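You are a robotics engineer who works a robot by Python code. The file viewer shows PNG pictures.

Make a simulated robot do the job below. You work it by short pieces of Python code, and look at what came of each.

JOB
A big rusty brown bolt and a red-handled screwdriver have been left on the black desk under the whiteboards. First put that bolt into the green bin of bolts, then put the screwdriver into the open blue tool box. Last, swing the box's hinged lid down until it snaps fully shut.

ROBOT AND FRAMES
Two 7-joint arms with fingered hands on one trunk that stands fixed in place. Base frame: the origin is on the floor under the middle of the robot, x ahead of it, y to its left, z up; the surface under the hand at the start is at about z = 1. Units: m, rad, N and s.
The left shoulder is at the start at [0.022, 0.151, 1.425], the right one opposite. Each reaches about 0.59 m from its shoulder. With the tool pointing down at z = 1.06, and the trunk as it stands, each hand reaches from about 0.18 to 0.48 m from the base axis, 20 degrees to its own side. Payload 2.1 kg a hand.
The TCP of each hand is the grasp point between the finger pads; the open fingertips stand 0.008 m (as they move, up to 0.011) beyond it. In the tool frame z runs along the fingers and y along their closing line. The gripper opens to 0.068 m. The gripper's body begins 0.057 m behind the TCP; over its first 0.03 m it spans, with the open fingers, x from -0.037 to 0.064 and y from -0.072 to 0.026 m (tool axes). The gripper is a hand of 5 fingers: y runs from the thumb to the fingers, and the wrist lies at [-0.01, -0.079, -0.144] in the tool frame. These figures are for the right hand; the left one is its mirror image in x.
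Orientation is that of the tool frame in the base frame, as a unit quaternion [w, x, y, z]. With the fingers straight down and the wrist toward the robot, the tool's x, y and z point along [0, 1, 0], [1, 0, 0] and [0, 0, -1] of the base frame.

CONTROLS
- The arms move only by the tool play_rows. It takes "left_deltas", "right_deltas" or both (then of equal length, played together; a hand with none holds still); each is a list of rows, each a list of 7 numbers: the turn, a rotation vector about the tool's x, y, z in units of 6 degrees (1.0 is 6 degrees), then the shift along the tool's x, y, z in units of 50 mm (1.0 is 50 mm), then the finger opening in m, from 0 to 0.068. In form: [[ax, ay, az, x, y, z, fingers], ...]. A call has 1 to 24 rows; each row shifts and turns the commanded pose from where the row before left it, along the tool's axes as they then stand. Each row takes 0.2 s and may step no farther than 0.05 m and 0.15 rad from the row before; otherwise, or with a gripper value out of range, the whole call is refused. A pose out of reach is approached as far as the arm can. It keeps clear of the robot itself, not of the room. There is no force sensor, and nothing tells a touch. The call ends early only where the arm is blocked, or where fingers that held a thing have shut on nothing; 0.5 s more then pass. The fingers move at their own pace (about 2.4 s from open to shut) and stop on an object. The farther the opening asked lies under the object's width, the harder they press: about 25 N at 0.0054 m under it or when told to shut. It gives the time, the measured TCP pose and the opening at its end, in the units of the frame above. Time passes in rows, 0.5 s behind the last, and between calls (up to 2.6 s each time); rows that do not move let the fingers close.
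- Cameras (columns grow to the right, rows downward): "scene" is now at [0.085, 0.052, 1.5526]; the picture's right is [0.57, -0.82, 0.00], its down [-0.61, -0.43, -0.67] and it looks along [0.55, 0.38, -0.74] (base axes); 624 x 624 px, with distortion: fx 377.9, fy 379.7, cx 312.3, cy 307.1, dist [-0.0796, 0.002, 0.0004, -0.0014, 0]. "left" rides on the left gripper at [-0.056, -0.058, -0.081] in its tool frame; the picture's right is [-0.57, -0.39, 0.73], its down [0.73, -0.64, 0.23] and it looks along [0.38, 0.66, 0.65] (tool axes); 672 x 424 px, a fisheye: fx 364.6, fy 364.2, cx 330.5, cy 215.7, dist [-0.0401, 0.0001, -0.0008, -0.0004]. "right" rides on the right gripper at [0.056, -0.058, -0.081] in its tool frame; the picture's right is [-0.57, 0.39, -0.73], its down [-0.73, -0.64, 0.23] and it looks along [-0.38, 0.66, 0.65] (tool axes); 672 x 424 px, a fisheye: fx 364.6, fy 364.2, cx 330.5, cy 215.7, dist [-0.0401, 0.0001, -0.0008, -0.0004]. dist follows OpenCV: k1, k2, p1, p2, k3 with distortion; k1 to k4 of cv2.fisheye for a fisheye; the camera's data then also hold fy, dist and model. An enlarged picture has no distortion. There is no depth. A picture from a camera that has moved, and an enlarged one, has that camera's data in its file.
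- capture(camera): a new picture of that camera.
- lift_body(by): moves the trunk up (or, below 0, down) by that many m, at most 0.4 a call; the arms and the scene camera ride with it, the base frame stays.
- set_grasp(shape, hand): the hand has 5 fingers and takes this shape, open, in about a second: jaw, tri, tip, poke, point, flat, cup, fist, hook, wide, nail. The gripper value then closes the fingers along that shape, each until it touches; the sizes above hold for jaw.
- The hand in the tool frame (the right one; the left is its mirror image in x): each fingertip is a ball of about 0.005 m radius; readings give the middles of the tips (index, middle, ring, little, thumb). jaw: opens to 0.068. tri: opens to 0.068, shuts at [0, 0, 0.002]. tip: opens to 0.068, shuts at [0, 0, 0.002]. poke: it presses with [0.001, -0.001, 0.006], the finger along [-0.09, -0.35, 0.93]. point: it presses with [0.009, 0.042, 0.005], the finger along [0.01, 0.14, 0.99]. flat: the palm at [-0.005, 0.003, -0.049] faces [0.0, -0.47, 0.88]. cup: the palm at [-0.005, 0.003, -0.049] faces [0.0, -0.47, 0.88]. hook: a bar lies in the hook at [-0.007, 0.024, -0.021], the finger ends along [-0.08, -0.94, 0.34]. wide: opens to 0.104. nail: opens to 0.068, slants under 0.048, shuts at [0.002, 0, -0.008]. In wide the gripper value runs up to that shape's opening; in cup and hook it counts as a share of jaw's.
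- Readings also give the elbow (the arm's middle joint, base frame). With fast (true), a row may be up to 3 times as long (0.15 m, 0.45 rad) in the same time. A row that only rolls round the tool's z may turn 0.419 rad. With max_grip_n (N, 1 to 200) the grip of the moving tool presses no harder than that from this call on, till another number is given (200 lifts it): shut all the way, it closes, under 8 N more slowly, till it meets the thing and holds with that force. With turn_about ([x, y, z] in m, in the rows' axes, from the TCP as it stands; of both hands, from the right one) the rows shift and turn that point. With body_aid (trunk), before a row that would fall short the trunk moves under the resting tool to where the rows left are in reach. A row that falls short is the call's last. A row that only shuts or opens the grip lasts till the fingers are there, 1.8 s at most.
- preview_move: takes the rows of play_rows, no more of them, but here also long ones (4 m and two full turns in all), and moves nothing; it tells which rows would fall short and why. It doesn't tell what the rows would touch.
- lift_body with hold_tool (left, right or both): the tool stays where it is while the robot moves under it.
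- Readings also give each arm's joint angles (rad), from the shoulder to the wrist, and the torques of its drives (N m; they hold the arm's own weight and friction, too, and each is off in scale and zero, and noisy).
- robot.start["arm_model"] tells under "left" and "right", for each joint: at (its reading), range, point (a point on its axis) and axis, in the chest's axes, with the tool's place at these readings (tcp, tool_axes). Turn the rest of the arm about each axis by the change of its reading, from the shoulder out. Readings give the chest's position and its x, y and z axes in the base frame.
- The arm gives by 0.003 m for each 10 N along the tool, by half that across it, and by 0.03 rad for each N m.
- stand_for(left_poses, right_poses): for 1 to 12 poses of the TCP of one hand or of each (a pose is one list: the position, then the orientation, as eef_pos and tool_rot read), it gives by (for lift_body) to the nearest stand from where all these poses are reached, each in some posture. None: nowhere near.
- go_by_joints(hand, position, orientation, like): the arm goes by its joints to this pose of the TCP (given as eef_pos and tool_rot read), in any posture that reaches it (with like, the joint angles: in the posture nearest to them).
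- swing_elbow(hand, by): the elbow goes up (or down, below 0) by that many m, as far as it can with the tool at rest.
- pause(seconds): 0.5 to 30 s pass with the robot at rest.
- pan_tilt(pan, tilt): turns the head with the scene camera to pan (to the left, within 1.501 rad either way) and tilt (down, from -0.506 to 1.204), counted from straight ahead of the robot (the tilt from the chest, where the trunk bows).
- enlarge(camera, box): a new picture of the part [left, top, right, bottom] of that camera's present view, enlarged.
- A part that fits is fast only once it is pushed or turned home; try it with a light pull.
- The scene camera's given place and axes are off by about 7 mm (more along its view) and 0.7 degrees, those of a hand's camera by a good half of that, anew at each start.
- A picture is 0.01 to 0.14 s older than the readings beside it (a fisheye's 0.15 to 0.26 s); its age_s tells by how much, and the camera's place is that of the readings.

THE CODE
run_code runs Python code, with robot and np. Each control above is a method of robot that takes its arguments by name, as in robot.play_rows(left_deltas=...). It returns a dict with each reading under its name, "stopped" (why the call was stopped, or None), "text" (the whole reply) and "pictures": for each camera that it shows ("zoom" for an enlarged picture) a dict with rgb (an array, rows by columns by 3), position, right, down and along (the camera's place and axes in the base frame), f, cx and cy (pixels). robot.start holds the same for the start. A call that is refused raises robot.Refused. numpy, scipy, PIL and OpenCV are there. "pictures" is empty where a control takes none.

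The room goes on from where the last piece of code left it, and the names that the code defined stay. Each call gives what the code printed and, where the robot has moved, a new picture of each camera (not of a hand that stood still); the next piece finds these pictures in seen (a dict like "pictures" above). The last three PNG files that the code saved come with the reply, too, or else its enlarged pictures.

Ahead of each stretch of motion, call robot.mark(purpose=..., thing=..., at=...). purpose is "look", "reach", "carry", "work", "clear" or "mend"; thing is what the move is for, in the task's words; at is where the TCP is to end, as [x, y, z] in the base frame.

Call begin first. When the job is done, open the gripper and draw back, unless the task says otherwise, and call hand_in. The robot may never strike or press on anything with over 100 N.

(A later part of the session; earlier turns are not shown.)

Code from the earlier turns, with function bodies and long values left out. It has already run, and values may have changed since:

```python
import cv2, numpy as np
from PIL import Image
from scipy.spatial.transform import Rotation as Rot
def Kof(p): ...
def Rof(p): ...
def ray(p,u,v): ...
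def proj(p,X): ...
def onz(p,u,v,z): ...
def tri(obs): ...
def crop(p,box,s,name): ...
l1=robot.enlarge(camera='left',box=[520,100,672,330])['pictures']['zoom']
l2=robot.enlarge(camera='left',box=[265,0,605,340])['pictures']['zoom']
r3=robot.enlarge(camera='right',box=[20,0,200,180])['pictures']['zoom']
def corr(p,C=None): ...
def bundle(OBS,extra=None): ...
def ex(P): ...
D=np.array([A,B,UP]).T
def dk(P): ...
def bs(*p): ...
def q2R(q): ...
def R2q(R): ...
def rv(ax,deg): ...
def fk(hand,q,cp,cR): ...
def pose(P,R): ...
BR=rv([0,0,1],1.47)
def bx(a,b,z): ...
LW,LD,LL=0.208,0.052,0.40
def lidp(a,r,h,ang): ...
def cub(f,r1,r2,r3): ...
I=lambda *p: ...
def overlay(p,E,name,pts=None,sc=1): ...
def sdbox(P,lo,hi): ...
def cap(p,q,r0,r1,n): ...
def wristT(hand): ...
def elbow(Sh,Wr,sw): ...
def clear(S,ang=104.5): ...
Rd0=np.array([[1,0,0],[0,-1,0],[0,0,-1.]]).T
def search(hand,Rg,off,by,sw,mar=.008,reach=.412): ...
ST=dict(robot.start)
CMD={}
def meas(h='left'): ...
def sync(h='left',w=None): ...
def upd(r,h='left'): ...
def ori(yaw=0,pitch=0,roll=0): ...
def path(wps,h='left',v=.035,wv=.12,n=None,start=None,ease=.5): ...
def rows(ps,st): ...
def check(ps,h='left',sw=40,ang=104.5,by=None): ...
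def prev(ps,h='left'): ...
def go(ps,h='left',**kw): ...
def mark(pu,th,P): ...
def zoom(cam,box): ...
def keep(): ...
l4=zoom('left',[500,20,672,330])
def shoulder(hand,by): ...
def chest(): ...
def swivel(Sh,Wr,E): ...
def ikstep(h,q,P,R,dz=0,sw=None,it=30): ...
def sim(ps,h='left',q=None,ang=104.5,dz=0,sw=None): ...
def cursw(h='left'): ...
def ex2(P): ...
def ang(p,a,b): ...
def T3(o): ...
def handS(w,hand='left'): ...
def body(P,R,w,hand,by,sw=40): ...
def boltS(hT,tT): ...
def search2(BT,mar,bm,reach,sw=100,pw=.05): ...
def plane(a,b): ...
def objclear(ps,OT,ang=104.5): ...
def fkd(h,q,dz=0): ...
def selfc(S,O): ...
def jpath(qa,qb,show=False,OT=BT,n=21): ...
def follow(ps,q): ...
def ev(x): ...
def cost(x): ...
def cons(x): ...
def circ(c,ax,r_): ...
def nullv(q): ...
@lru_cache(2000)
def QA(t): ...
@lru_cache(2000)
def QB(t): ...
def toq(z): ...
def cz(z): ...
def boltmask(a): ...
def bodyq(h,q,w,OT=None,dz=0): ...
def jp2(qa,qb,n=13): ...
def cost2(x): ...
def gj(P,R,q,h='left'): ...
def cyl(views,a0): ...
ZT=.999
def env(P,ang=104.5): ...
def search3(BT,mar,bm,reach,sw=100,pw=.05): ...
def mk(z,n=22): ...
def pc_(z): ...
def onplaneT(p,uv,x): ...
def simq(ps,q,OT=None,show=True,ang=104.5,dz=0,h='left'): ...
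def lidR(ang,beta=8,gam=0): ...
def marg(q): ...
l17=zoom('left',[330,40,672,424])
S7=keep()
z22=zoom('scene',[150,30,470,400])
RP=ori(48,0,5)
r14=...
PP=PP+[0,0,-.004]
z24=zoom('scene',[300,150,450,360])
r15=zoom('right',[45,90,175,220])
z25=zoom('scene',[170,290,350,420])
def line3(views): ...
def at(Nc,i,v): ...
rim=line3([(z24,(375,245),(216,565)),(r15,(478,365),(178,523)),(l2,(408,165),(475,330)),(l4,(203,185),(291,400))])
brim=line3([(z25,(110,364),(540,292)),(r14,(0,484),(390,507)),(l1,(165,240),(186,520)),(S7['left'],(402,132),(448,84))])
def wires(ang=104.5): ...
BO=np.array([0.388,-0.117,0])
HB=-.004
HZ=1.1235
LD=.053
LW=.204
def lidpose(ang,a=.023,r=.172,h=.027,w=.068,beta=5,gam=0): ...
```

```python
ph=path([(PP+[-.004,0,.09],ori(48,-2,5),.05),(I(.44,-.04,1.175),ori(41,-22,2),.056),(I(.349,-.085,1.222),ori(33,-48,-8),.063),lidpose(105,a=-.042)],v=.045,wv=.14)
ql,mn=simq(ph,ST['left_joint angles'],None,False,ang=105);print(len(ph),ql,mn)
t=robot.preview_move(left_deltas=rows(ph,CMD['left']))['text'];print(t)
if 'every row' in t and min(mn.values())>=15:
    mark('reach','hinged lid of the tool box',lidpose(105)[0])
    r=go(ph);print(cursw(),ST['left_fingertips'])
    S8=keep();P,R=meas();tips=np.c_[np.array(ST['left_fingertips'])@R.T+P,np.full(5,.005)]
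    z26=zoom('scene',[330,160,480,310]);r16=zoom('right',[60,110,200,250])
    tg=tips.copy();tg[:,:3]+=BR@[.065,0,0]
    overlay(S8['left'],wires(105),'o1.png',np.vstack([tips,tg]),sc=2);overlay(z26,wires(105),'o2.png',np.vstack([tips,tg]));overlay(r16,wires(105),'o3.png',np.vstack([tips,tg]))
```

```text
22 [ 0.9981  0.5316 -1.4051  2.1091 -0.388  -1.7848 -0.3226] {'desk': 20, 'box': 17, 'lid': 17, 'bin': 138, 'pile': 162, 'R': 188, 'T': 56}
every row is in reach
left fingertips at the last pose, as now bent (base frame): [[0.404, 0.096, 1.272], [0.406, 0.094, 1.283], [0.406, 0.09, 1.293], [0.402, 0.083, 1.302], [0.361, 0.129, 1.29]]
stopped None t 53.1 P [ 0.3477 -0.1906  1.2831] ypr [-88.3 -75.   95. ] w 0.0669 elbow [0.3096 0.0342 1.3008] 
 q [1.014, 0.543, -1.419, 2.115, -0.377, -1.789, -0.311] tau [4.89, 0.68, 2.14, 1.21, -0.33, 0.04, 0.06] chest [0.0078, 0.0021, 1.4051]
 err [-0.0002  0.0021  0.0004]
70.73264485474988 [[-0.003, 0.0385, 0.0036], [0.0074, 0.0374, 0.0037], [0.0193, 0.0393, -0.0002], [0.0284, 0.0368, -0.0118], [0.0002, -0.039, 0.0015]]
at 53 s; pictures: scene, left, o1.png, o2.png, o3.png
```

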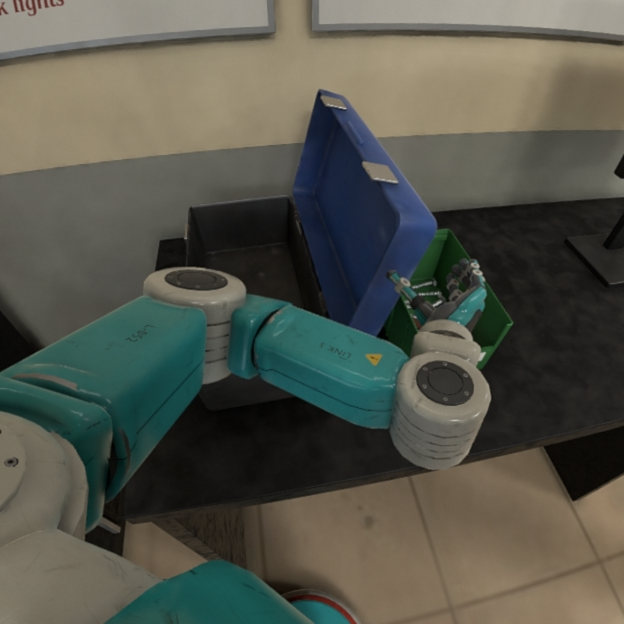

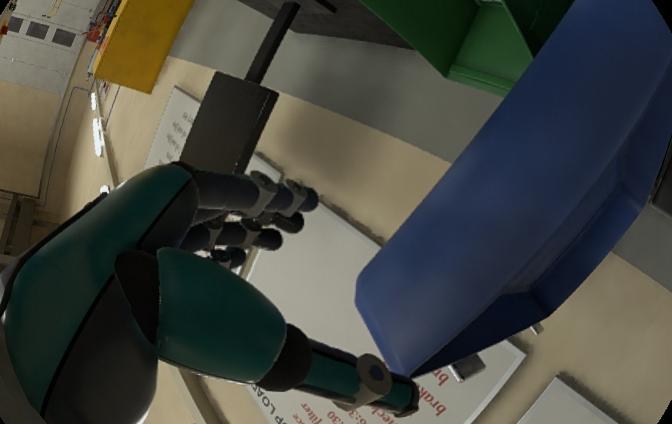

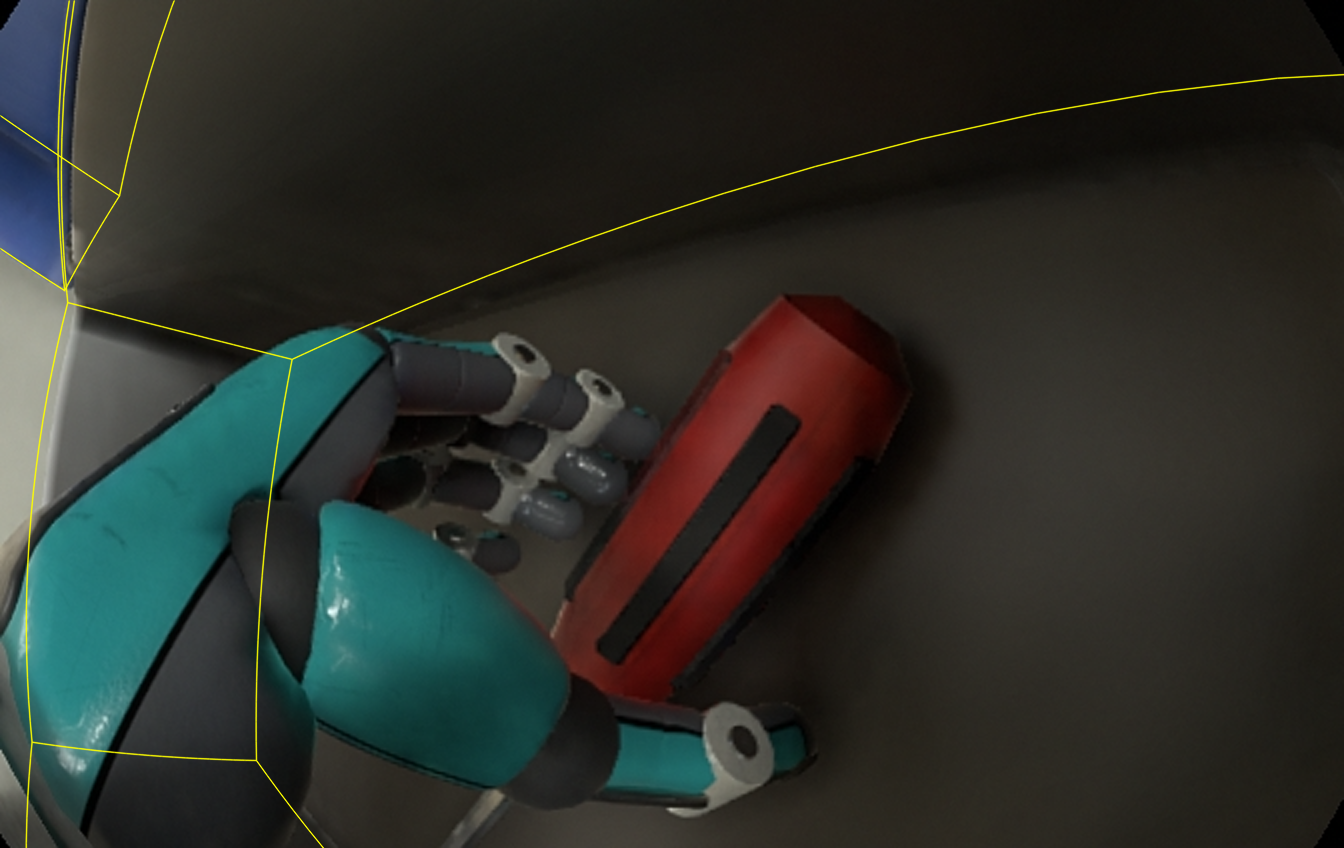

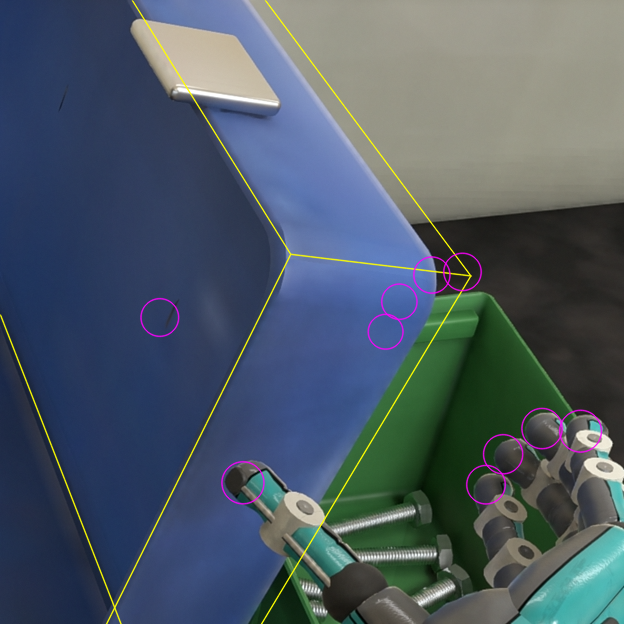

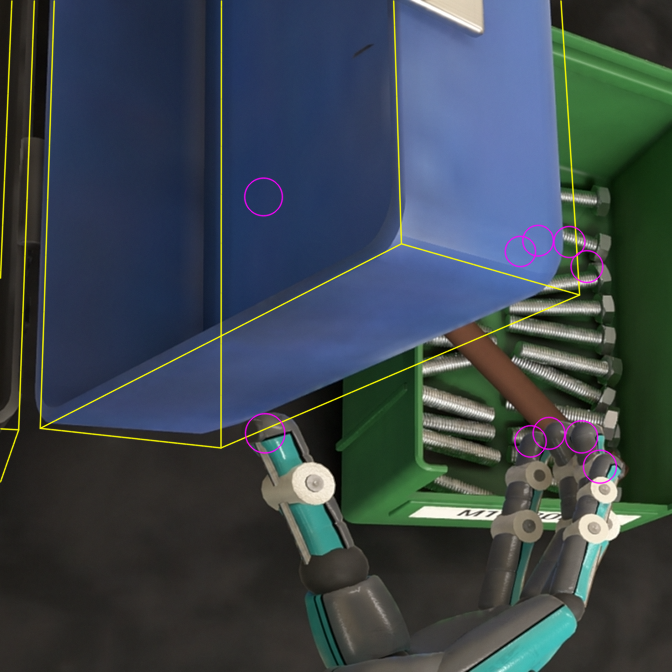

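```python
S8=keep();overlay(S8['left'],wires(105),'o1.png',np.vstack([tips,tg]),sc=2)
def tolid(X,ang):
    Q=(np.atleast_2d(X)-BO)@BR;t=np.radians(ang);y=Q[:,1]-HB;z=Q[:,2]-HZ;return np.c_[Q[:,0],y*np.cos(t)+z*np.sin(t),-y*np.sin(t)+z*np.cos(t)]
print(tolid(tips[:,:3],105))
r17=zoom('right',[0,60,130,230]);Image.fromarray(r17['rgb']).save('o2.png')
```

```text
[[-0.0351  0.1689  0.0629]
 [-0.0351  0.1793  0.0618]
 [-0.0388  0.1912  0.064 ]
 [-0.0506  0.2003  0.0626]
 [-0.0442  0.1721 -0.0141]]
at 53 s; pictures: o1.png, o2.png
```

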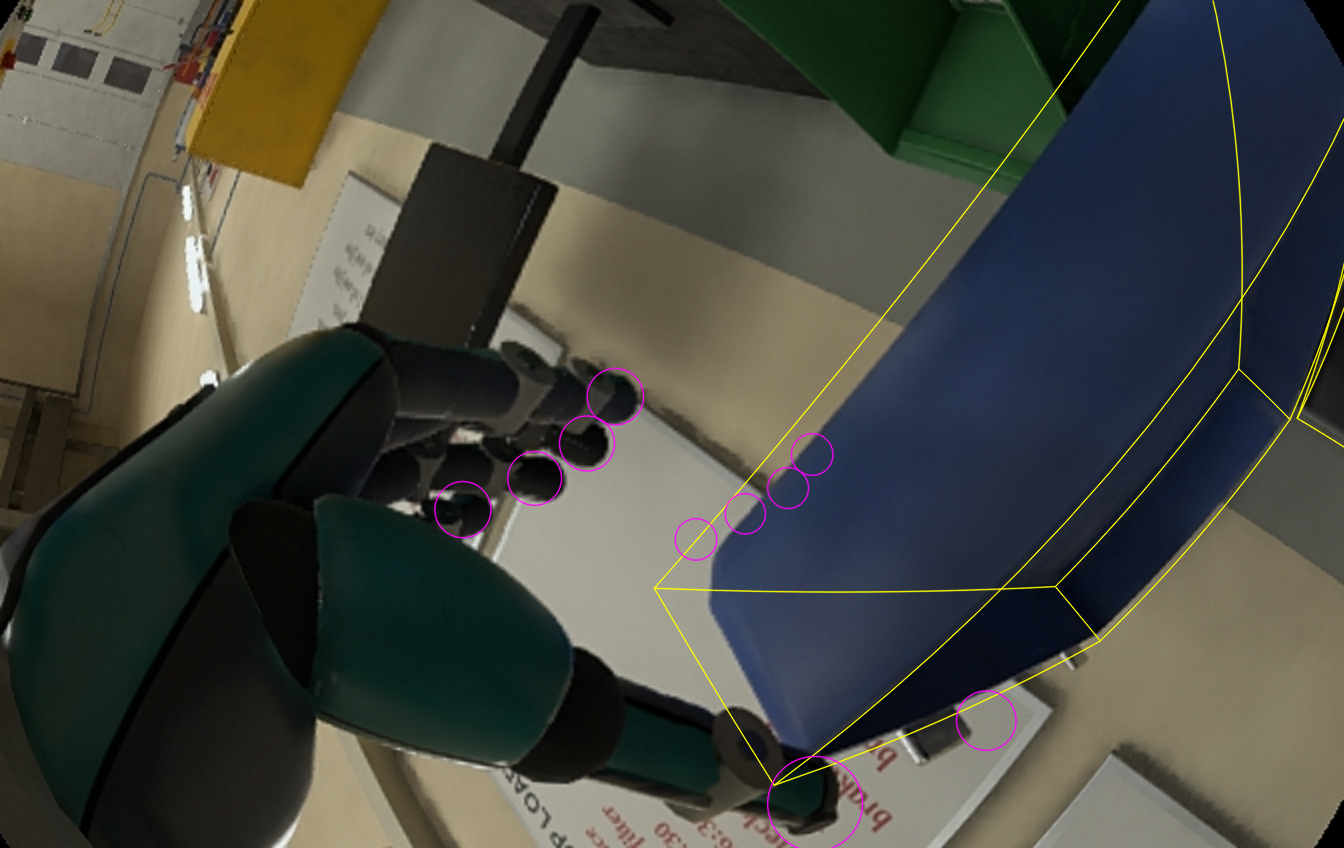

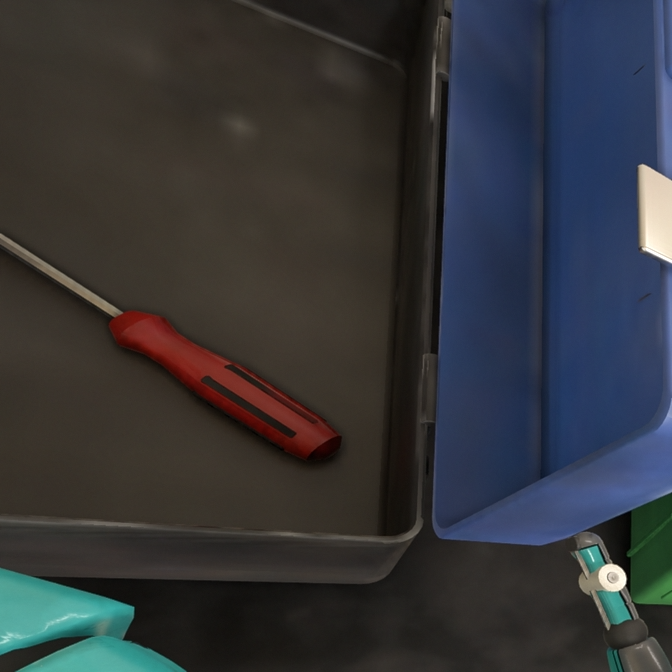

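```python
LP=lambda ang,**k:lidpose(ang,**{**dict(a=.025,r=.17,h=.028),**k})
pin=path([LP(105)],n=4)
def ease(a0,a1,n):
    t=(np.arange(n)+.5)/n;sp=np.minimum(1,np.minimum(t,1-t)/.25*.8+.2);return a0+(a1-a0)*np.cumsum(sp)/sp.sum()
an1=ease(105,42,11);an2=ease(42,8.5,7)
pj=[LP(a_) for a_ in an1];pk=[LP(a_) for a_ in an2]
t=robot.preview_move(left_deltas=rows(pin+pj+pk,CMD['left']))['text'];print(t,np.diff(an1))
if 'every row' in t:
    mark('reach','hinged lid of the tool box',LP(105)[0])
    r=go(pin);print(ST['left_fingertips'])
    ft=np.array(ST['left_fingertips'])
    if r['stopped'] is None and np.linalg.norm(meas()[0]-CMD['left'][0])<.004 and abs(ft[4,1]+.039)<.004 and abs(ft[0,1]-.0385)<.004:
        mark('work','hinged lid of the tool box',LP(8.5)[0])
        r=go(pj);print(ST['left_fingertips'],cursw())
    z27=zoom('scene',[150,130,400,420]);overlay(z27,wires(42),'o1.png')
    pl=robot.capture(camera='left')['pictures']['left'];pl['cam']='left';overlay(pl,wires(42),'o2.png',sc=2)
```

```text
every row is in reach
left fingertips at the last pose, as now bent (base frame): [[0.268, 0.318, 1.213], [0.261, 0.326, 1.215], [0.251, 0.332, 1.218], [0.236, 0.329, 1.217], [0.252, 0.323, 1.138]] [-4.5464 -6.6247 -7.1443 -7.1443 -7.1443 -7.1443 -7.1443 -6.6247 -4.5464 -2.468 ]
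stopped None t 54.4 P [ 0.4124 -0.1904  1.2784] ypr [-88.1 -75.1  94.7] w 0.068 elbow [0.3186 0.0601 1.3106] 
 q [1.035, 0.679, -1.353, 1.937, -0.298, -1.482, -0.257] tau [6.21, 0.96, 2.79, 0.06, -0.17, 0.1, 0.06] chest [0.0041, 0.0007, 1.4058]
 err [-0.0025  0.001  -0.0021]
[[-0.003, 0.0385, 0.0036], [0.0074, 0.0374, 0.0037], [0.0193, 0.0393, -0.0002], [0.0284, 0.0368, -0.0118], [-0.0004, -0.0426, -0.0012]]
stopped None t 57.2 P [ 0.4096 -0.0129  1.2585] ypr [ 91.5 -42.  -85.3] w 0.0661 elbow [0.2937 0.2032 1.3257] 
 q [0.415, 1.267, -1.337, 2.196, -1.241, -1.709, 1.213] tau [2.81, 4.36, 2.45, 1.37, -0.27, -0.25, 0.05] chest [0.0054, 0.0022, 1.4054]
 err [-0.0008 -0.0001  0.0004]
[[-0.0028, 0.0357, 0.0028], [0.0074, 0.0374, 0.0037], [0.0193, 0.0393, -0.0002], [0.0284, 0.0368, -0.0118], [-0.0001, -0.0404, 0.0]] 104.64844444926486
at 57 s; pictures: scene, left, o1.png, o2.png
```

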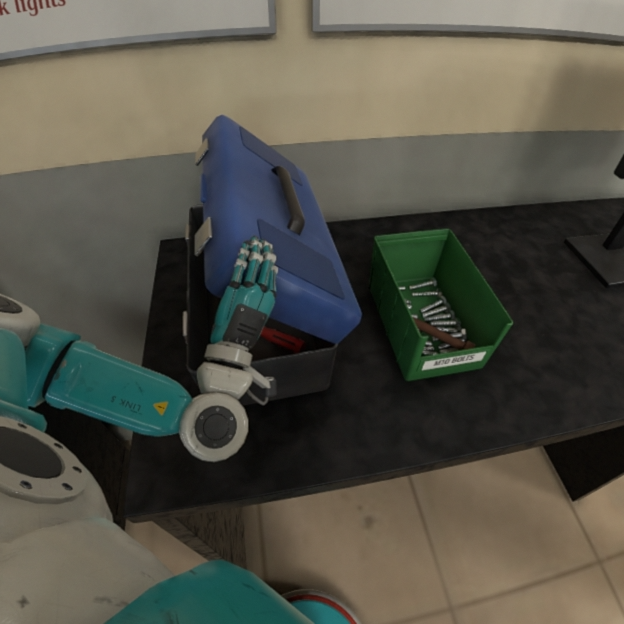

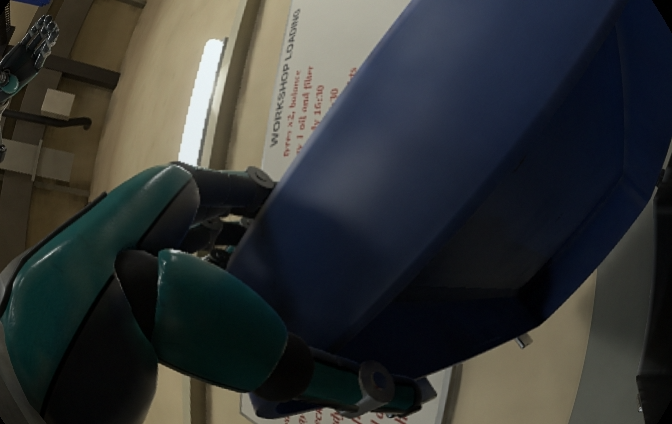

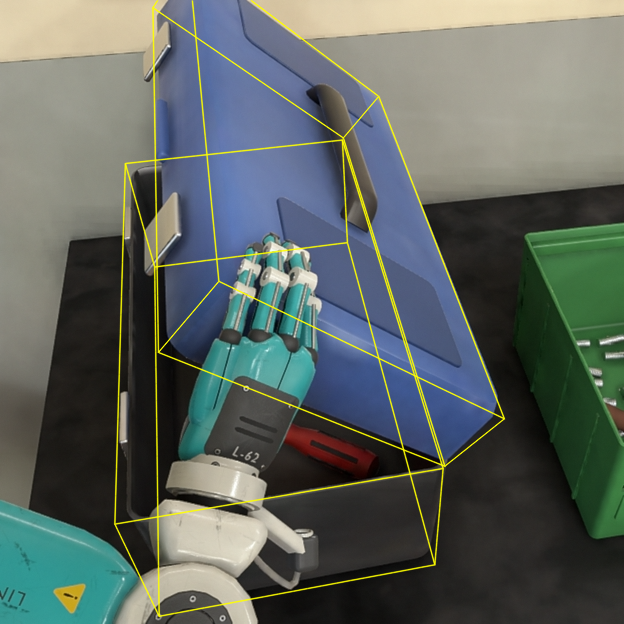

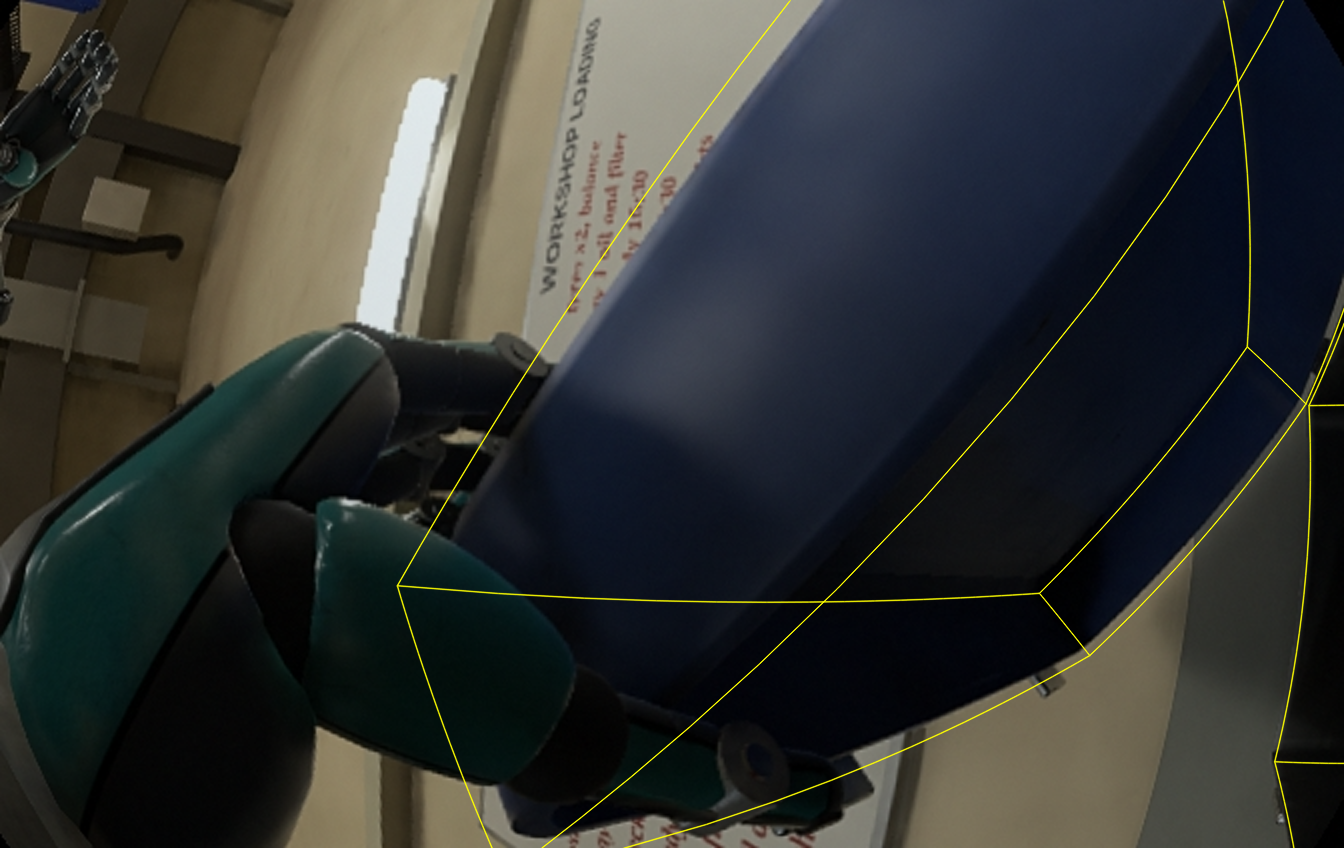

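```python
an2=ease(42,8,7);pk=[LP(a_,a=aa) for a_,aa in zip(an2,np.linspace(.024,.018,7))]
pw=path([LP(8,a=-.02)],start=pk[-1],n=4)
print(simq(pk,ST['left_joint angles'],None,False,ang=list(an2)))
t=robot.preview_move(left_deltas=rows(pk+pw,CMD['left']))['text'];print(t)
if 'every row' in t:
    mark('work','hinged lid of the tool box',pk[-1][0])
    r=go(pk);print(ST['left_fingertips'],cursw())
    z28=zoom('scene',[140,150,400,430]);overlay(z28,wires(8),'o1.png')
    pl=robot.capture(camera='left')['pictures']['left'];pl['cam']='left';overlay(pl,wires(8),'o2.png',sc=2)
```

```text
(array([ 0.2032,  0.9897, -1.3453,  1.6608, -1.3228, -2.0706,  2.0595]), {'desk': 72, 'box': 7, 'lid': 0, 'bin': 222, 'pile': 243, 'R': 268, 'T': 109})
every row is in reach
left fingertips at the last pose, as now bent (base frame): [[0.236, 0.287, 1.209], [0.23, 0.294, 1.213], [0.219, 0.3, 1.216], [0.204, 0.297, 1.216], [0.22, 0.289, 1.135]]
stopped None t 59.1 P [0.4022 0.0461 1.1743] ypr [ 91.3  -8.2 -85.2] w 0.0599 elbow [0.2534 0.1954 1.2625] 
 q [0.058, 0.97, -1.14, 1.669, -1.417, -1.981, 2.037] tau [2.97, 4.49, 1.72, 1.73, -0.41, -0.43, 0.01] chest [0.0063, 0.0027, 1.4045]
 err [ 0.0003  0.0022 -0.0006]
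[[-0.0037, 0.0366, 0.0032], [0.0074, 0.0374, 0.0037], [0.0193, 0.0393, -0.0002], [0.0284, 0.0368, -0.0118], [-0.001, -0.0359, 0.0009]] 105.386584845253
at 59 s; pictures: scene, left, o1.png, o2.png
```

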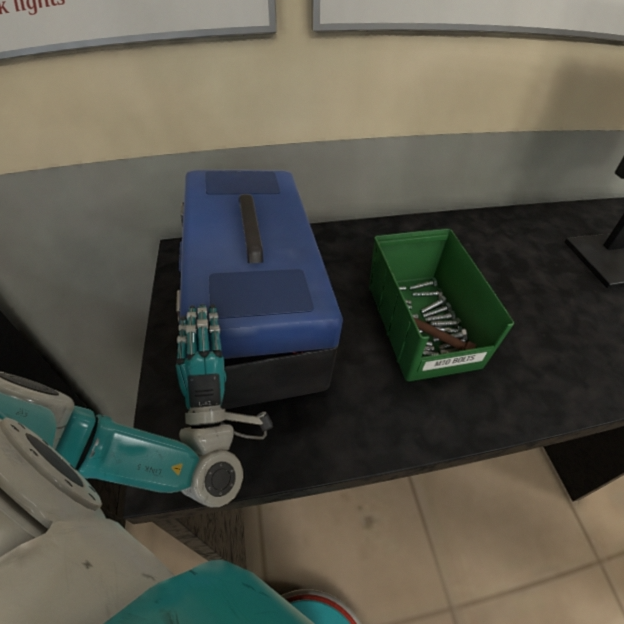

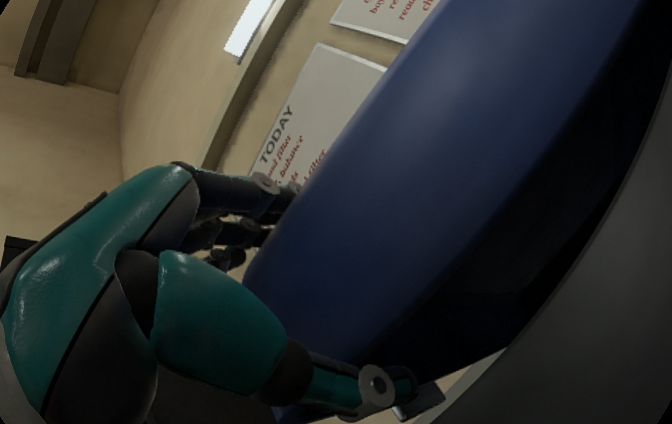

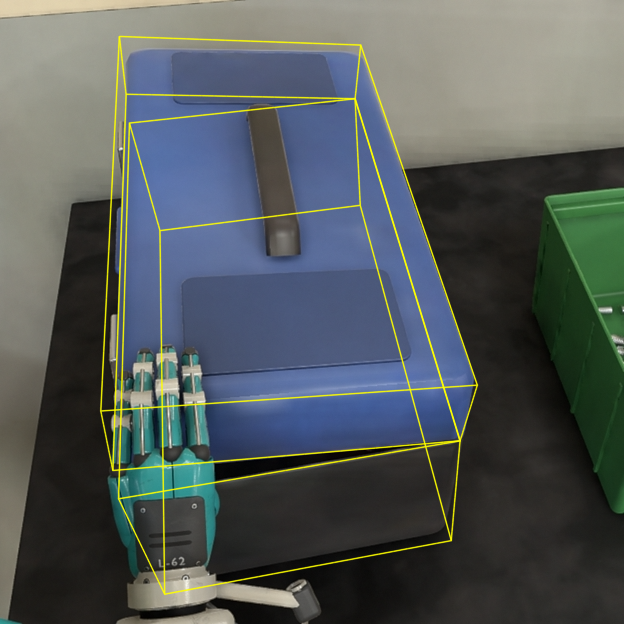

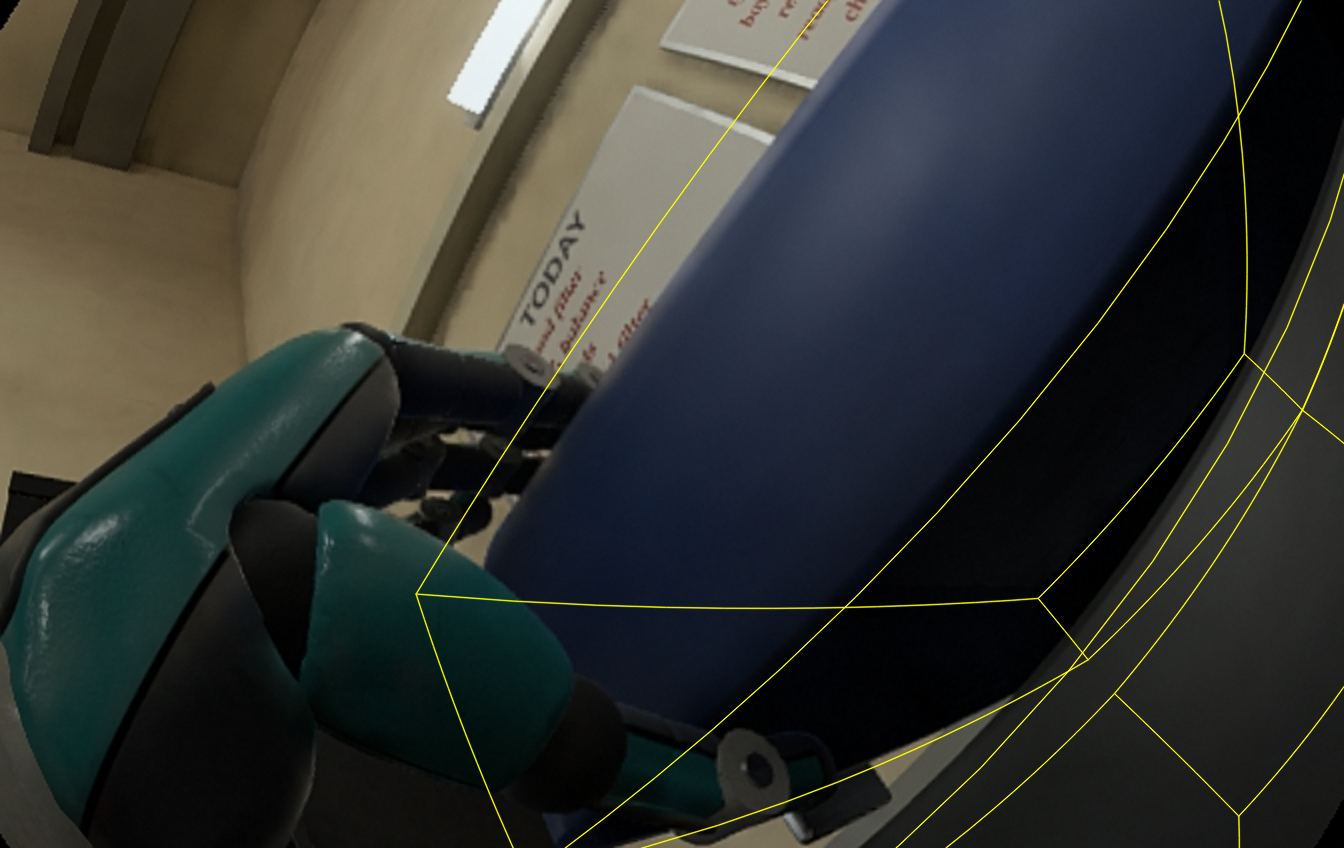

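```python
pw=path([LP(7.5,a=-.022)],n=5)
mark('clear','hinged lid of the tool box',pw[-1][0])
r=go(pw,max_grip_n=200);print(ST['left_fingertips'],cursw())
z29=zoom('scene',[160,260,360,430])
pl=robot.capture(camera='left')['pictures']['left'];pl['cam']='left';overlay(pl,wires(0),'o2.png',sc=2);overlay(z29,[],'o1.png')
```

```text
stopped None t 60.7 P [0.3623 0.0448 1.1723] ypr [ 91.3  -7.7 -85.1] w 0.064 elbow [0.2241 0.2057 1.2451] 
 q [-0.129, 0.881, -1.005, 1.744, -1.597, -1.986, 1.936] tau [0.78, 3.03, 1.15, 1.8, -0.31, -0.13, 0.02] chest [0.0055, 0.0032, 1.404]
 err [ 0.0004  0.0016 -0.0011]
[[-0.0037, 0.0381, 0.0021], [0.0074, 0.0374, 0.0037], [0.0193, 0.0393, -0.0002], [0.0284, 0.0368, -0.0118], [0.0006, -0.0379, 0.0014]] 93.88991056884176
at 61 s; pictures: scene, left, o2.png, o1.png
```

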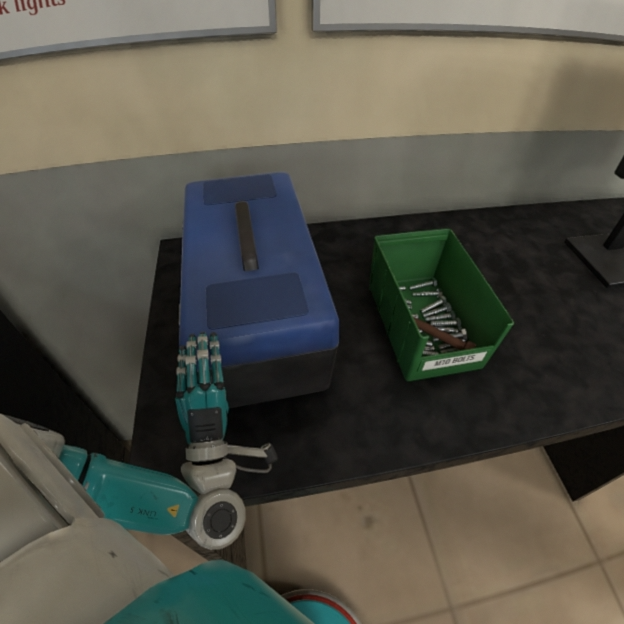

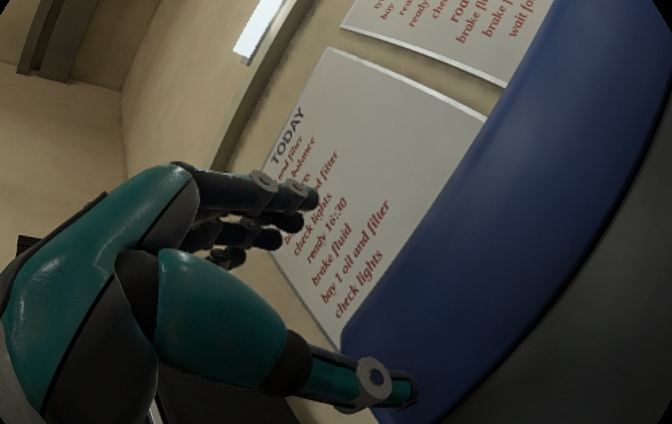

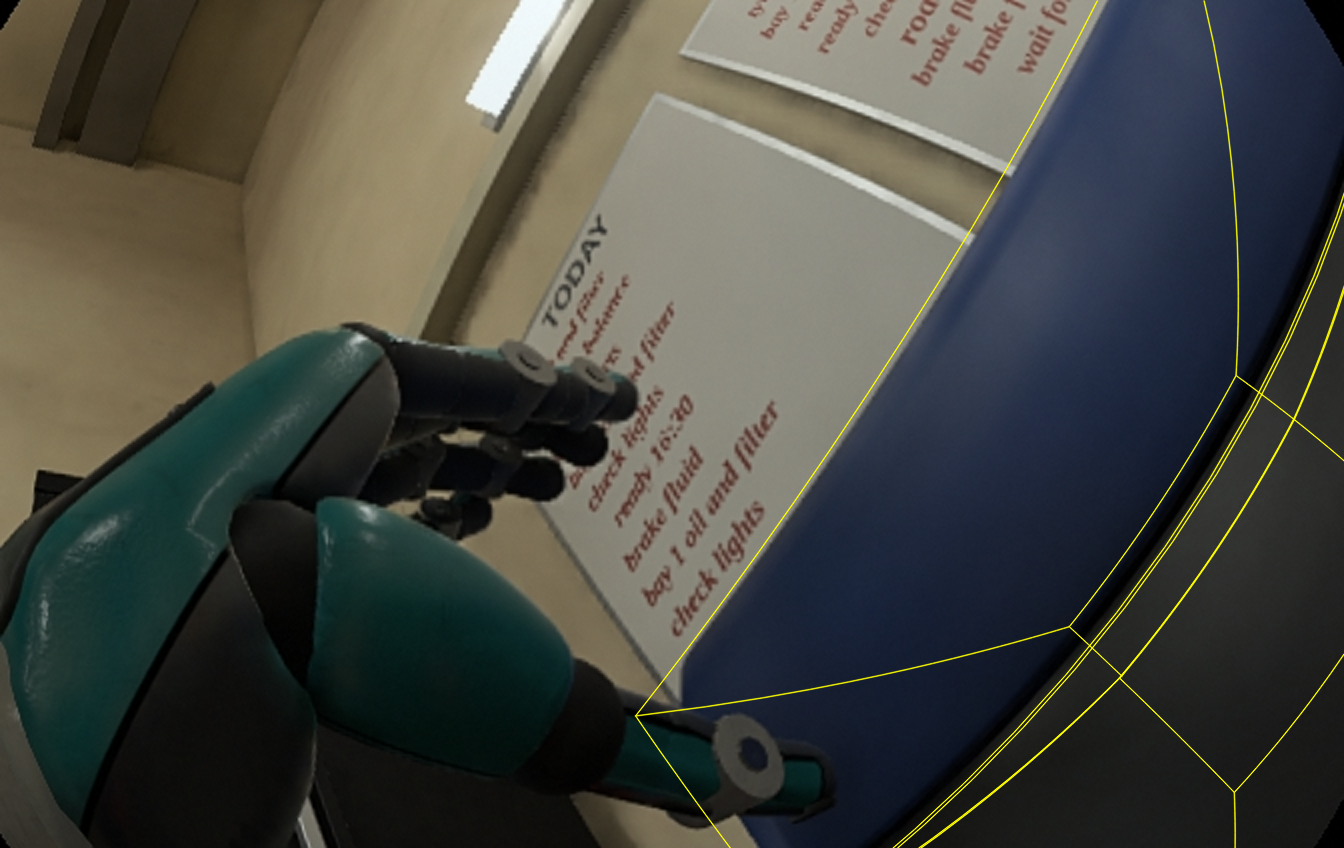

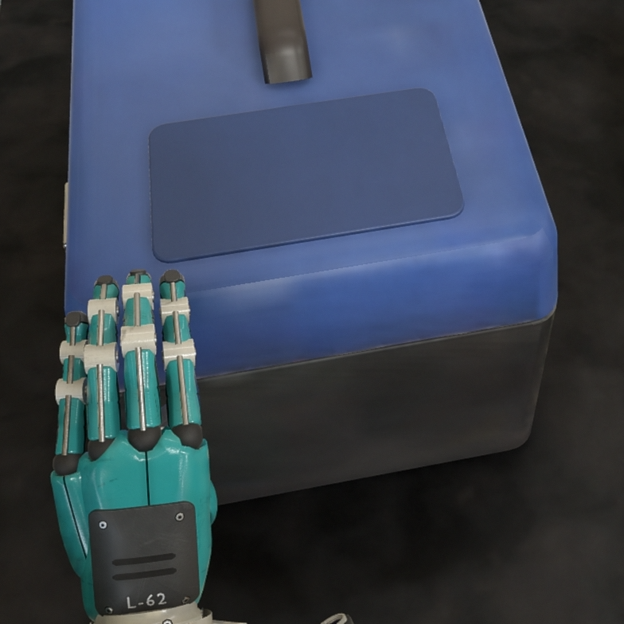

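```python
l22=zoom('left',[420,330,514,424]);l23=zoom('left',[530,210,624,304]);l24=zoom('left',[600,70,672,164])
def rect(p,bs_,zs,a=0.):
    q=corr(p);G=np.array([[bx(a,b_,z_) for b_ in bs_] for z_ in zs]);uv=proj(q,G.reshape(-1,3)@D.T).reshape(len(zs),len(bs_),2).astype(np.float32)
    return cv2.remap(p['rgb'],uv[...,0],uv[...,1],cv2.INTER_LINEAR)
bs_=np.arange(.2,.05,-.000125);zs=np.arange(1.14,1.11,-.000125)
ims=[rect(p,bs_,zs) for p in(l22,l23,l24)]
im=np.vstack(ims);Image.fromarray((255*(im/255.)**.5).astype(np.uint8)).save('o1.png')
z30=zoom('scene',[170,160,350,380]);Image.fromarray(z30['rgb']).save('o2.png');Image.fromarray(l22['rgb']).save('o3.png')
```

```text
at 61 s; pictures: o1.png, o2.png, o3.png
```

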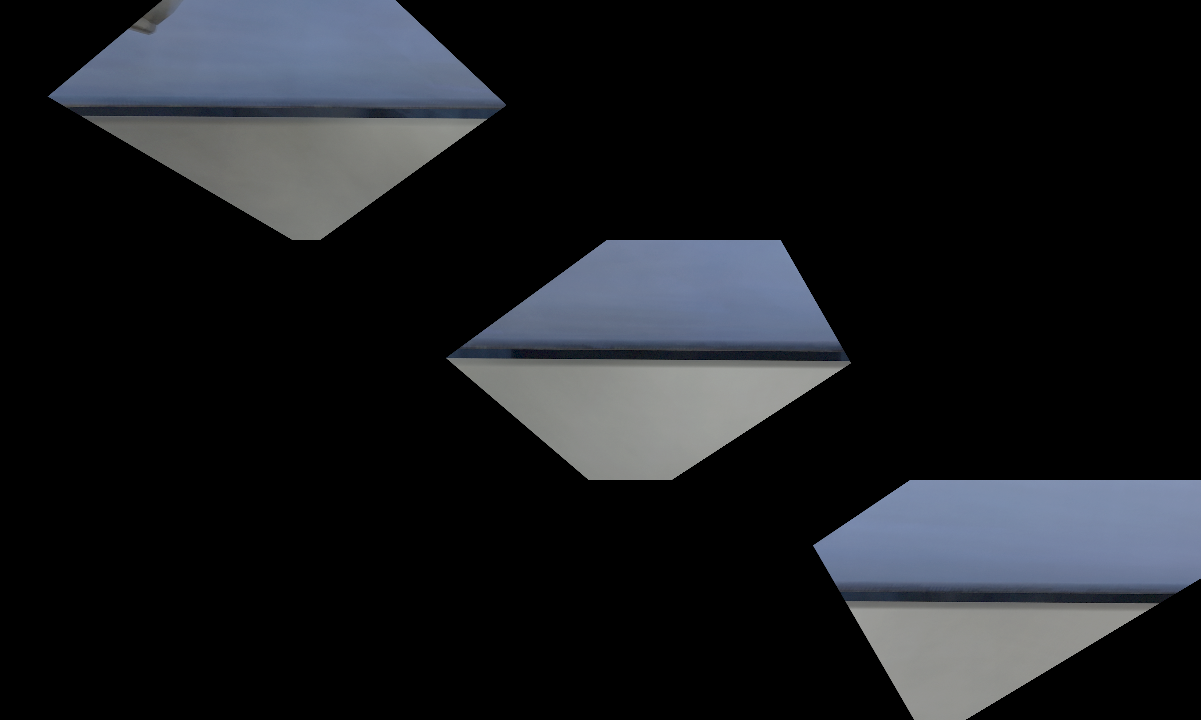

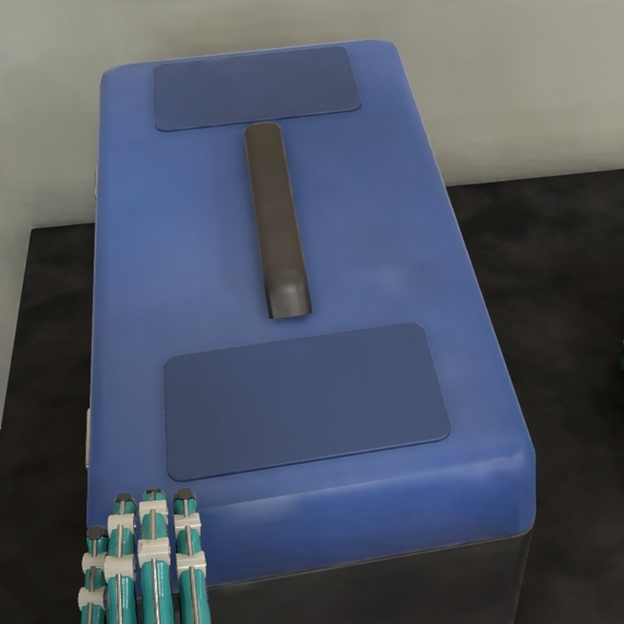

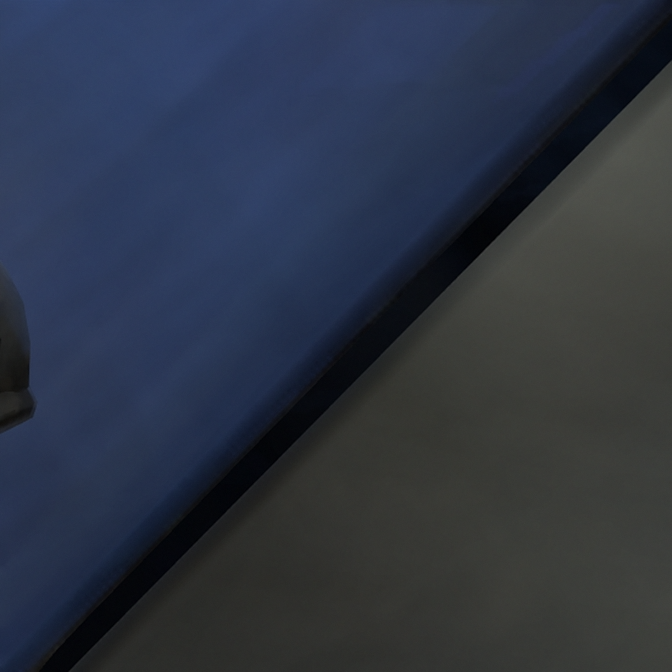

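```python
for im_,cols in zip(ims,((120,250,420),(540,700,800),(900,1000,1120))):
    for c in cols:
        g=im_[90:135,c-10:c+10].astype(float).mean((1,2))**.5;d=np.diff(g);i=d.argmin();j=d.argmax();w=lambda k:(abs(d[k-1:k+2])*np.arange(k-1,k+2)).sum()/abs(d[k-1:k+2]).sum()
        print(round(bs_[c],3),round((w(j)-w(i))*.125,2),end=' | ')
r18=zoom('right',[0,60,130,230])
def PRS(h,a=.075,beta=80,w=.013): return (lidp(a,.174,h,0),lidR(0,beta),w)
pp=path([(lidp(-.018,.171,.088,0),lidR(4,28),.05),PRS(.09,a=.05,beta=68,w=.025),PRS(.071)],v=.03,wv=.115)
print(len(pp));simq(pp,ST['left_joint angles'],None,True,ang=0);prev(pp+[PRS(.052)])
```

```text
0.185 1.14 | 0.169 1.16 | 0.148 1.37 | 0.133 1.16 | 0.113 1.12 | 0.1 1.2 | 0.088 1.2 | 0.075 1.14 | 0.06 1.13 | 14
[0.362 0.044 1.179] q [-0.14  0.91 -1.    1.83 -1.57 -1.98  1.9 ] sw 93 E [0.229 0.211 1.253] desk87 box24 lid20 bin243 R280 T75  [6]
[0.362 0.045 1.187] q [-0.16  0.96 -0.98  1.95 -1.51 -1.97  1.86] sw 92 E [0.233 0.217 1.262] desk105 box32 lid22 bin244 R282 T68  
[0.363 0.047 1.198] q [-0.19  1.03 -0.95  2.1  -1.42 -1.97  1.82] sw 92 E [0.239 0.223 1.273] desk130 box44 lid24 bin247 R282 T63  
[0.364 0.048 1.208] q [-0.21  1.1  -0.92  2.25 -1.3  -1.97  1.78] sw 92 E [0.246 0.229 1.286] desk159 box56 lid25 bin252 R281 T66  
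[0.366 0.05  1.212] q [-0.22  1.16 -0.87  2.36 -1.16 -1.97  1.78] sw 93 E [0.252 0.233 1.298] desk180 box62 lid26 bin256 R280 T63  
[0.372 0.051 1.212] q [-0.23  1.23 -0.82  2.44 -0.98 -1.96  1.82] sw 96 E [0.26  0.235 1.312] desk184 box64 lid24 bin258 R278 T67  
[0.381 0.052 1.213] q [-0.22  1.32 -0.74  2.5  -0.75 -1.92  1.89] sw 101 E [0.27  0.236 1.332] desk188 box65 lid19 bin259 R275 T80  [4]
[0.393 0.052 1.213] q [-0.21  1.44 -0.65  2.52 -0.49 -1.84  1.99] sw 106 E [0.281 0.236 1.358] desk192 box66 lid16 bin259 R271 T81  [4]
[0.407 0.053 1.213] q [-0.19  1.58 -0.59  2.51 -0.23 -1.72  2.09] sw 112 E [0.29  0.232 1.389] desk195 box69 lid18 bin260 R266 T83  [4]
[0.422 0.054 1.213] q [-0.14  1.71 -0.56  2.46 -0.   -1.54  2.15] sw 117 E [0.293 0.228 1.418] desk198 box74 lid21 bin262 R261 T89  
[0.435 0.054 1.213] q [-0.08  1.8  -0.54  2.39  0.2  -1.35  2.13] sw 120 E [0.292 0.226 1.439] desk201 box81 lid24 bin265 R258 T100  
[0.445 0.055 1.207] q [-0.08  1.81 -0.5   2.3   0.33 -1.22  2.06] sw 120 E [0.292 0.225 1.442] desk197 box78 lid20 bin265 R258 T111  
[0.454 0.055 1.199] q [-0.09  1.78 -0.46  2.21  0.42 -1.14  1.97] sw 118 E [0.293 0.225 1.436] desk191 box72 lid13 bin263 R259 T120  
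[0.459 0.055 1.194] q [-0.1   1.75 -0.42  2.16  0.48 -1.1   1.9 ] sw 116 E [0.294 0.226 1.431] desk186 box67 lid9 bin262 R260 T126  
every row is in reach
left fingertips at the last pose, as now bent (base frame): [[0.314, 0.388, 1.18], [0.306, 0.396, 1.179], [0.298, 0.404, 1.182], [0.288, 0.407, 1.193], [0.259, 0.336, 1.168]]
at 61 s; pictures: scene, 180_zoom.png
```

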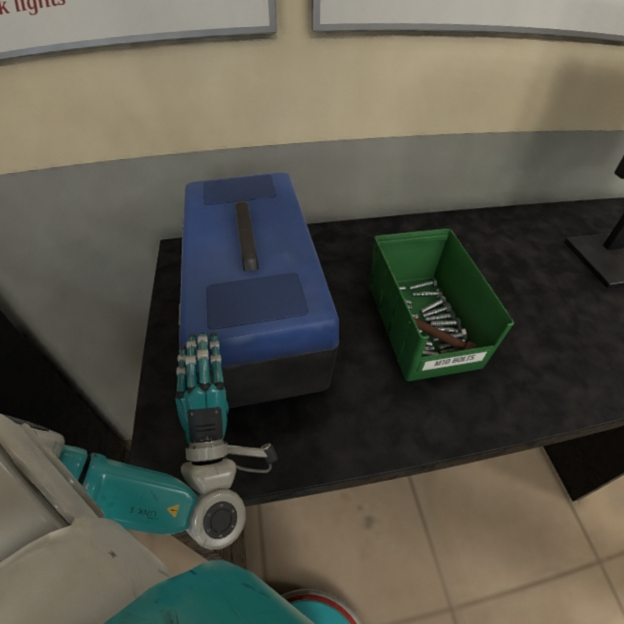

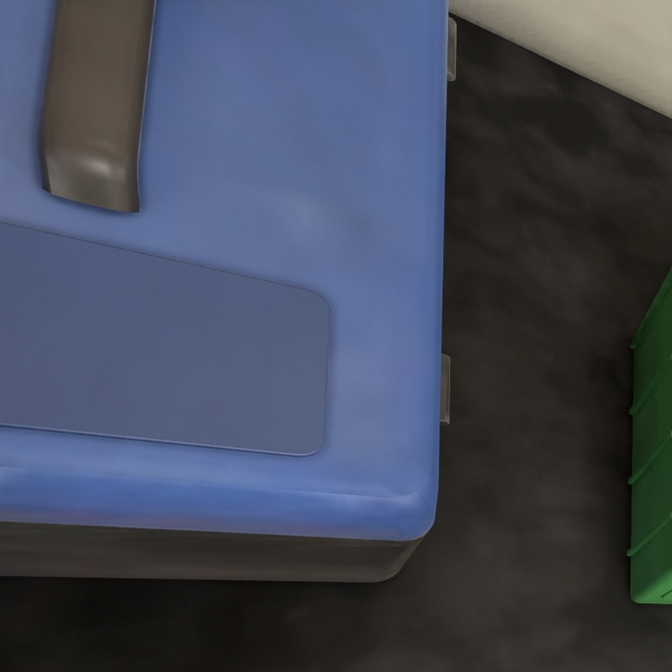

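```python
print(T3([(r18,49,191),(z29,265,84)]),T3([(r18,139,212),(z29,312,77)]))
pp=path([(lidp(-.016,.171,.089,0),lidR(4,28),.05),PRS(.091,a=.052,beta=68,w=.022),PRS(.073)],v=.03,wv=.115)+[PRS(.067),PRS(.062),PRS(.058),PRS(.055)]
t=robot.preview_move(left_deltas=rows(pp,CMD['left']))['text'];print(t)
if 'every row' in t:
    mark('work','hinged lid of the tool box',pp[-1][0])
    r=go(pp);print(ST['left_fingertips'],cursw());P,R=meas();print(tolid(np.array(ST['left_fingertips'])@R.T+P,0))
```

```text
(array([ 0.5011, -0.0056,  1.1794]), [0.0007, 0.0007]) (array([ 0.5015, -0.0267,  1.1802]), [0.0013, 0.0013])
every row is in reach
left fingertips at the last pose, as now bent (base frame): [[0.314, 0.388, 1.183], [0.306, 0.396, 1.182], [0.298, 0.404, 1.185], [0.288, 0.407, 1.197], [0.259, 0.336, 1.171]]
stopped None t 64.8 P [0.4535 0.0532 1.1864] ypr [ 91.4   0.3 -10.3] w 0.0141 elbow [0.2811 0.243  1.3729] 
 q [-0.712, 1.443, 0.342, 2.119, 0.417, -1.21, 1.618] tau [-2.6, 1.22, -2.67, -1.63, 1.23, 0.05, -0.12] chest [-0.0004, -0.0037, 1.4038]
 err [-0.0051 -0.0016  0.0079]
[[-0.0038, 0.0113, 0.0034], [0.007, 0.0101, 0.0039], [0.0182, 0.0112, 0.0005], [0.0285, 0.013, -0.008], [0.0007, -0.0055, 0.0005]] 97.47255692379434
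[[0.0815 0.1687 0.0616]
 [0.0805 0.1795 0.0608]
 [0.081  0.1907 0.0643]
 [0.0812 0.201  0.0729]
 [0.0645 0.1732 0.0614]]
at 65 s; pictures: scene, right, left
```

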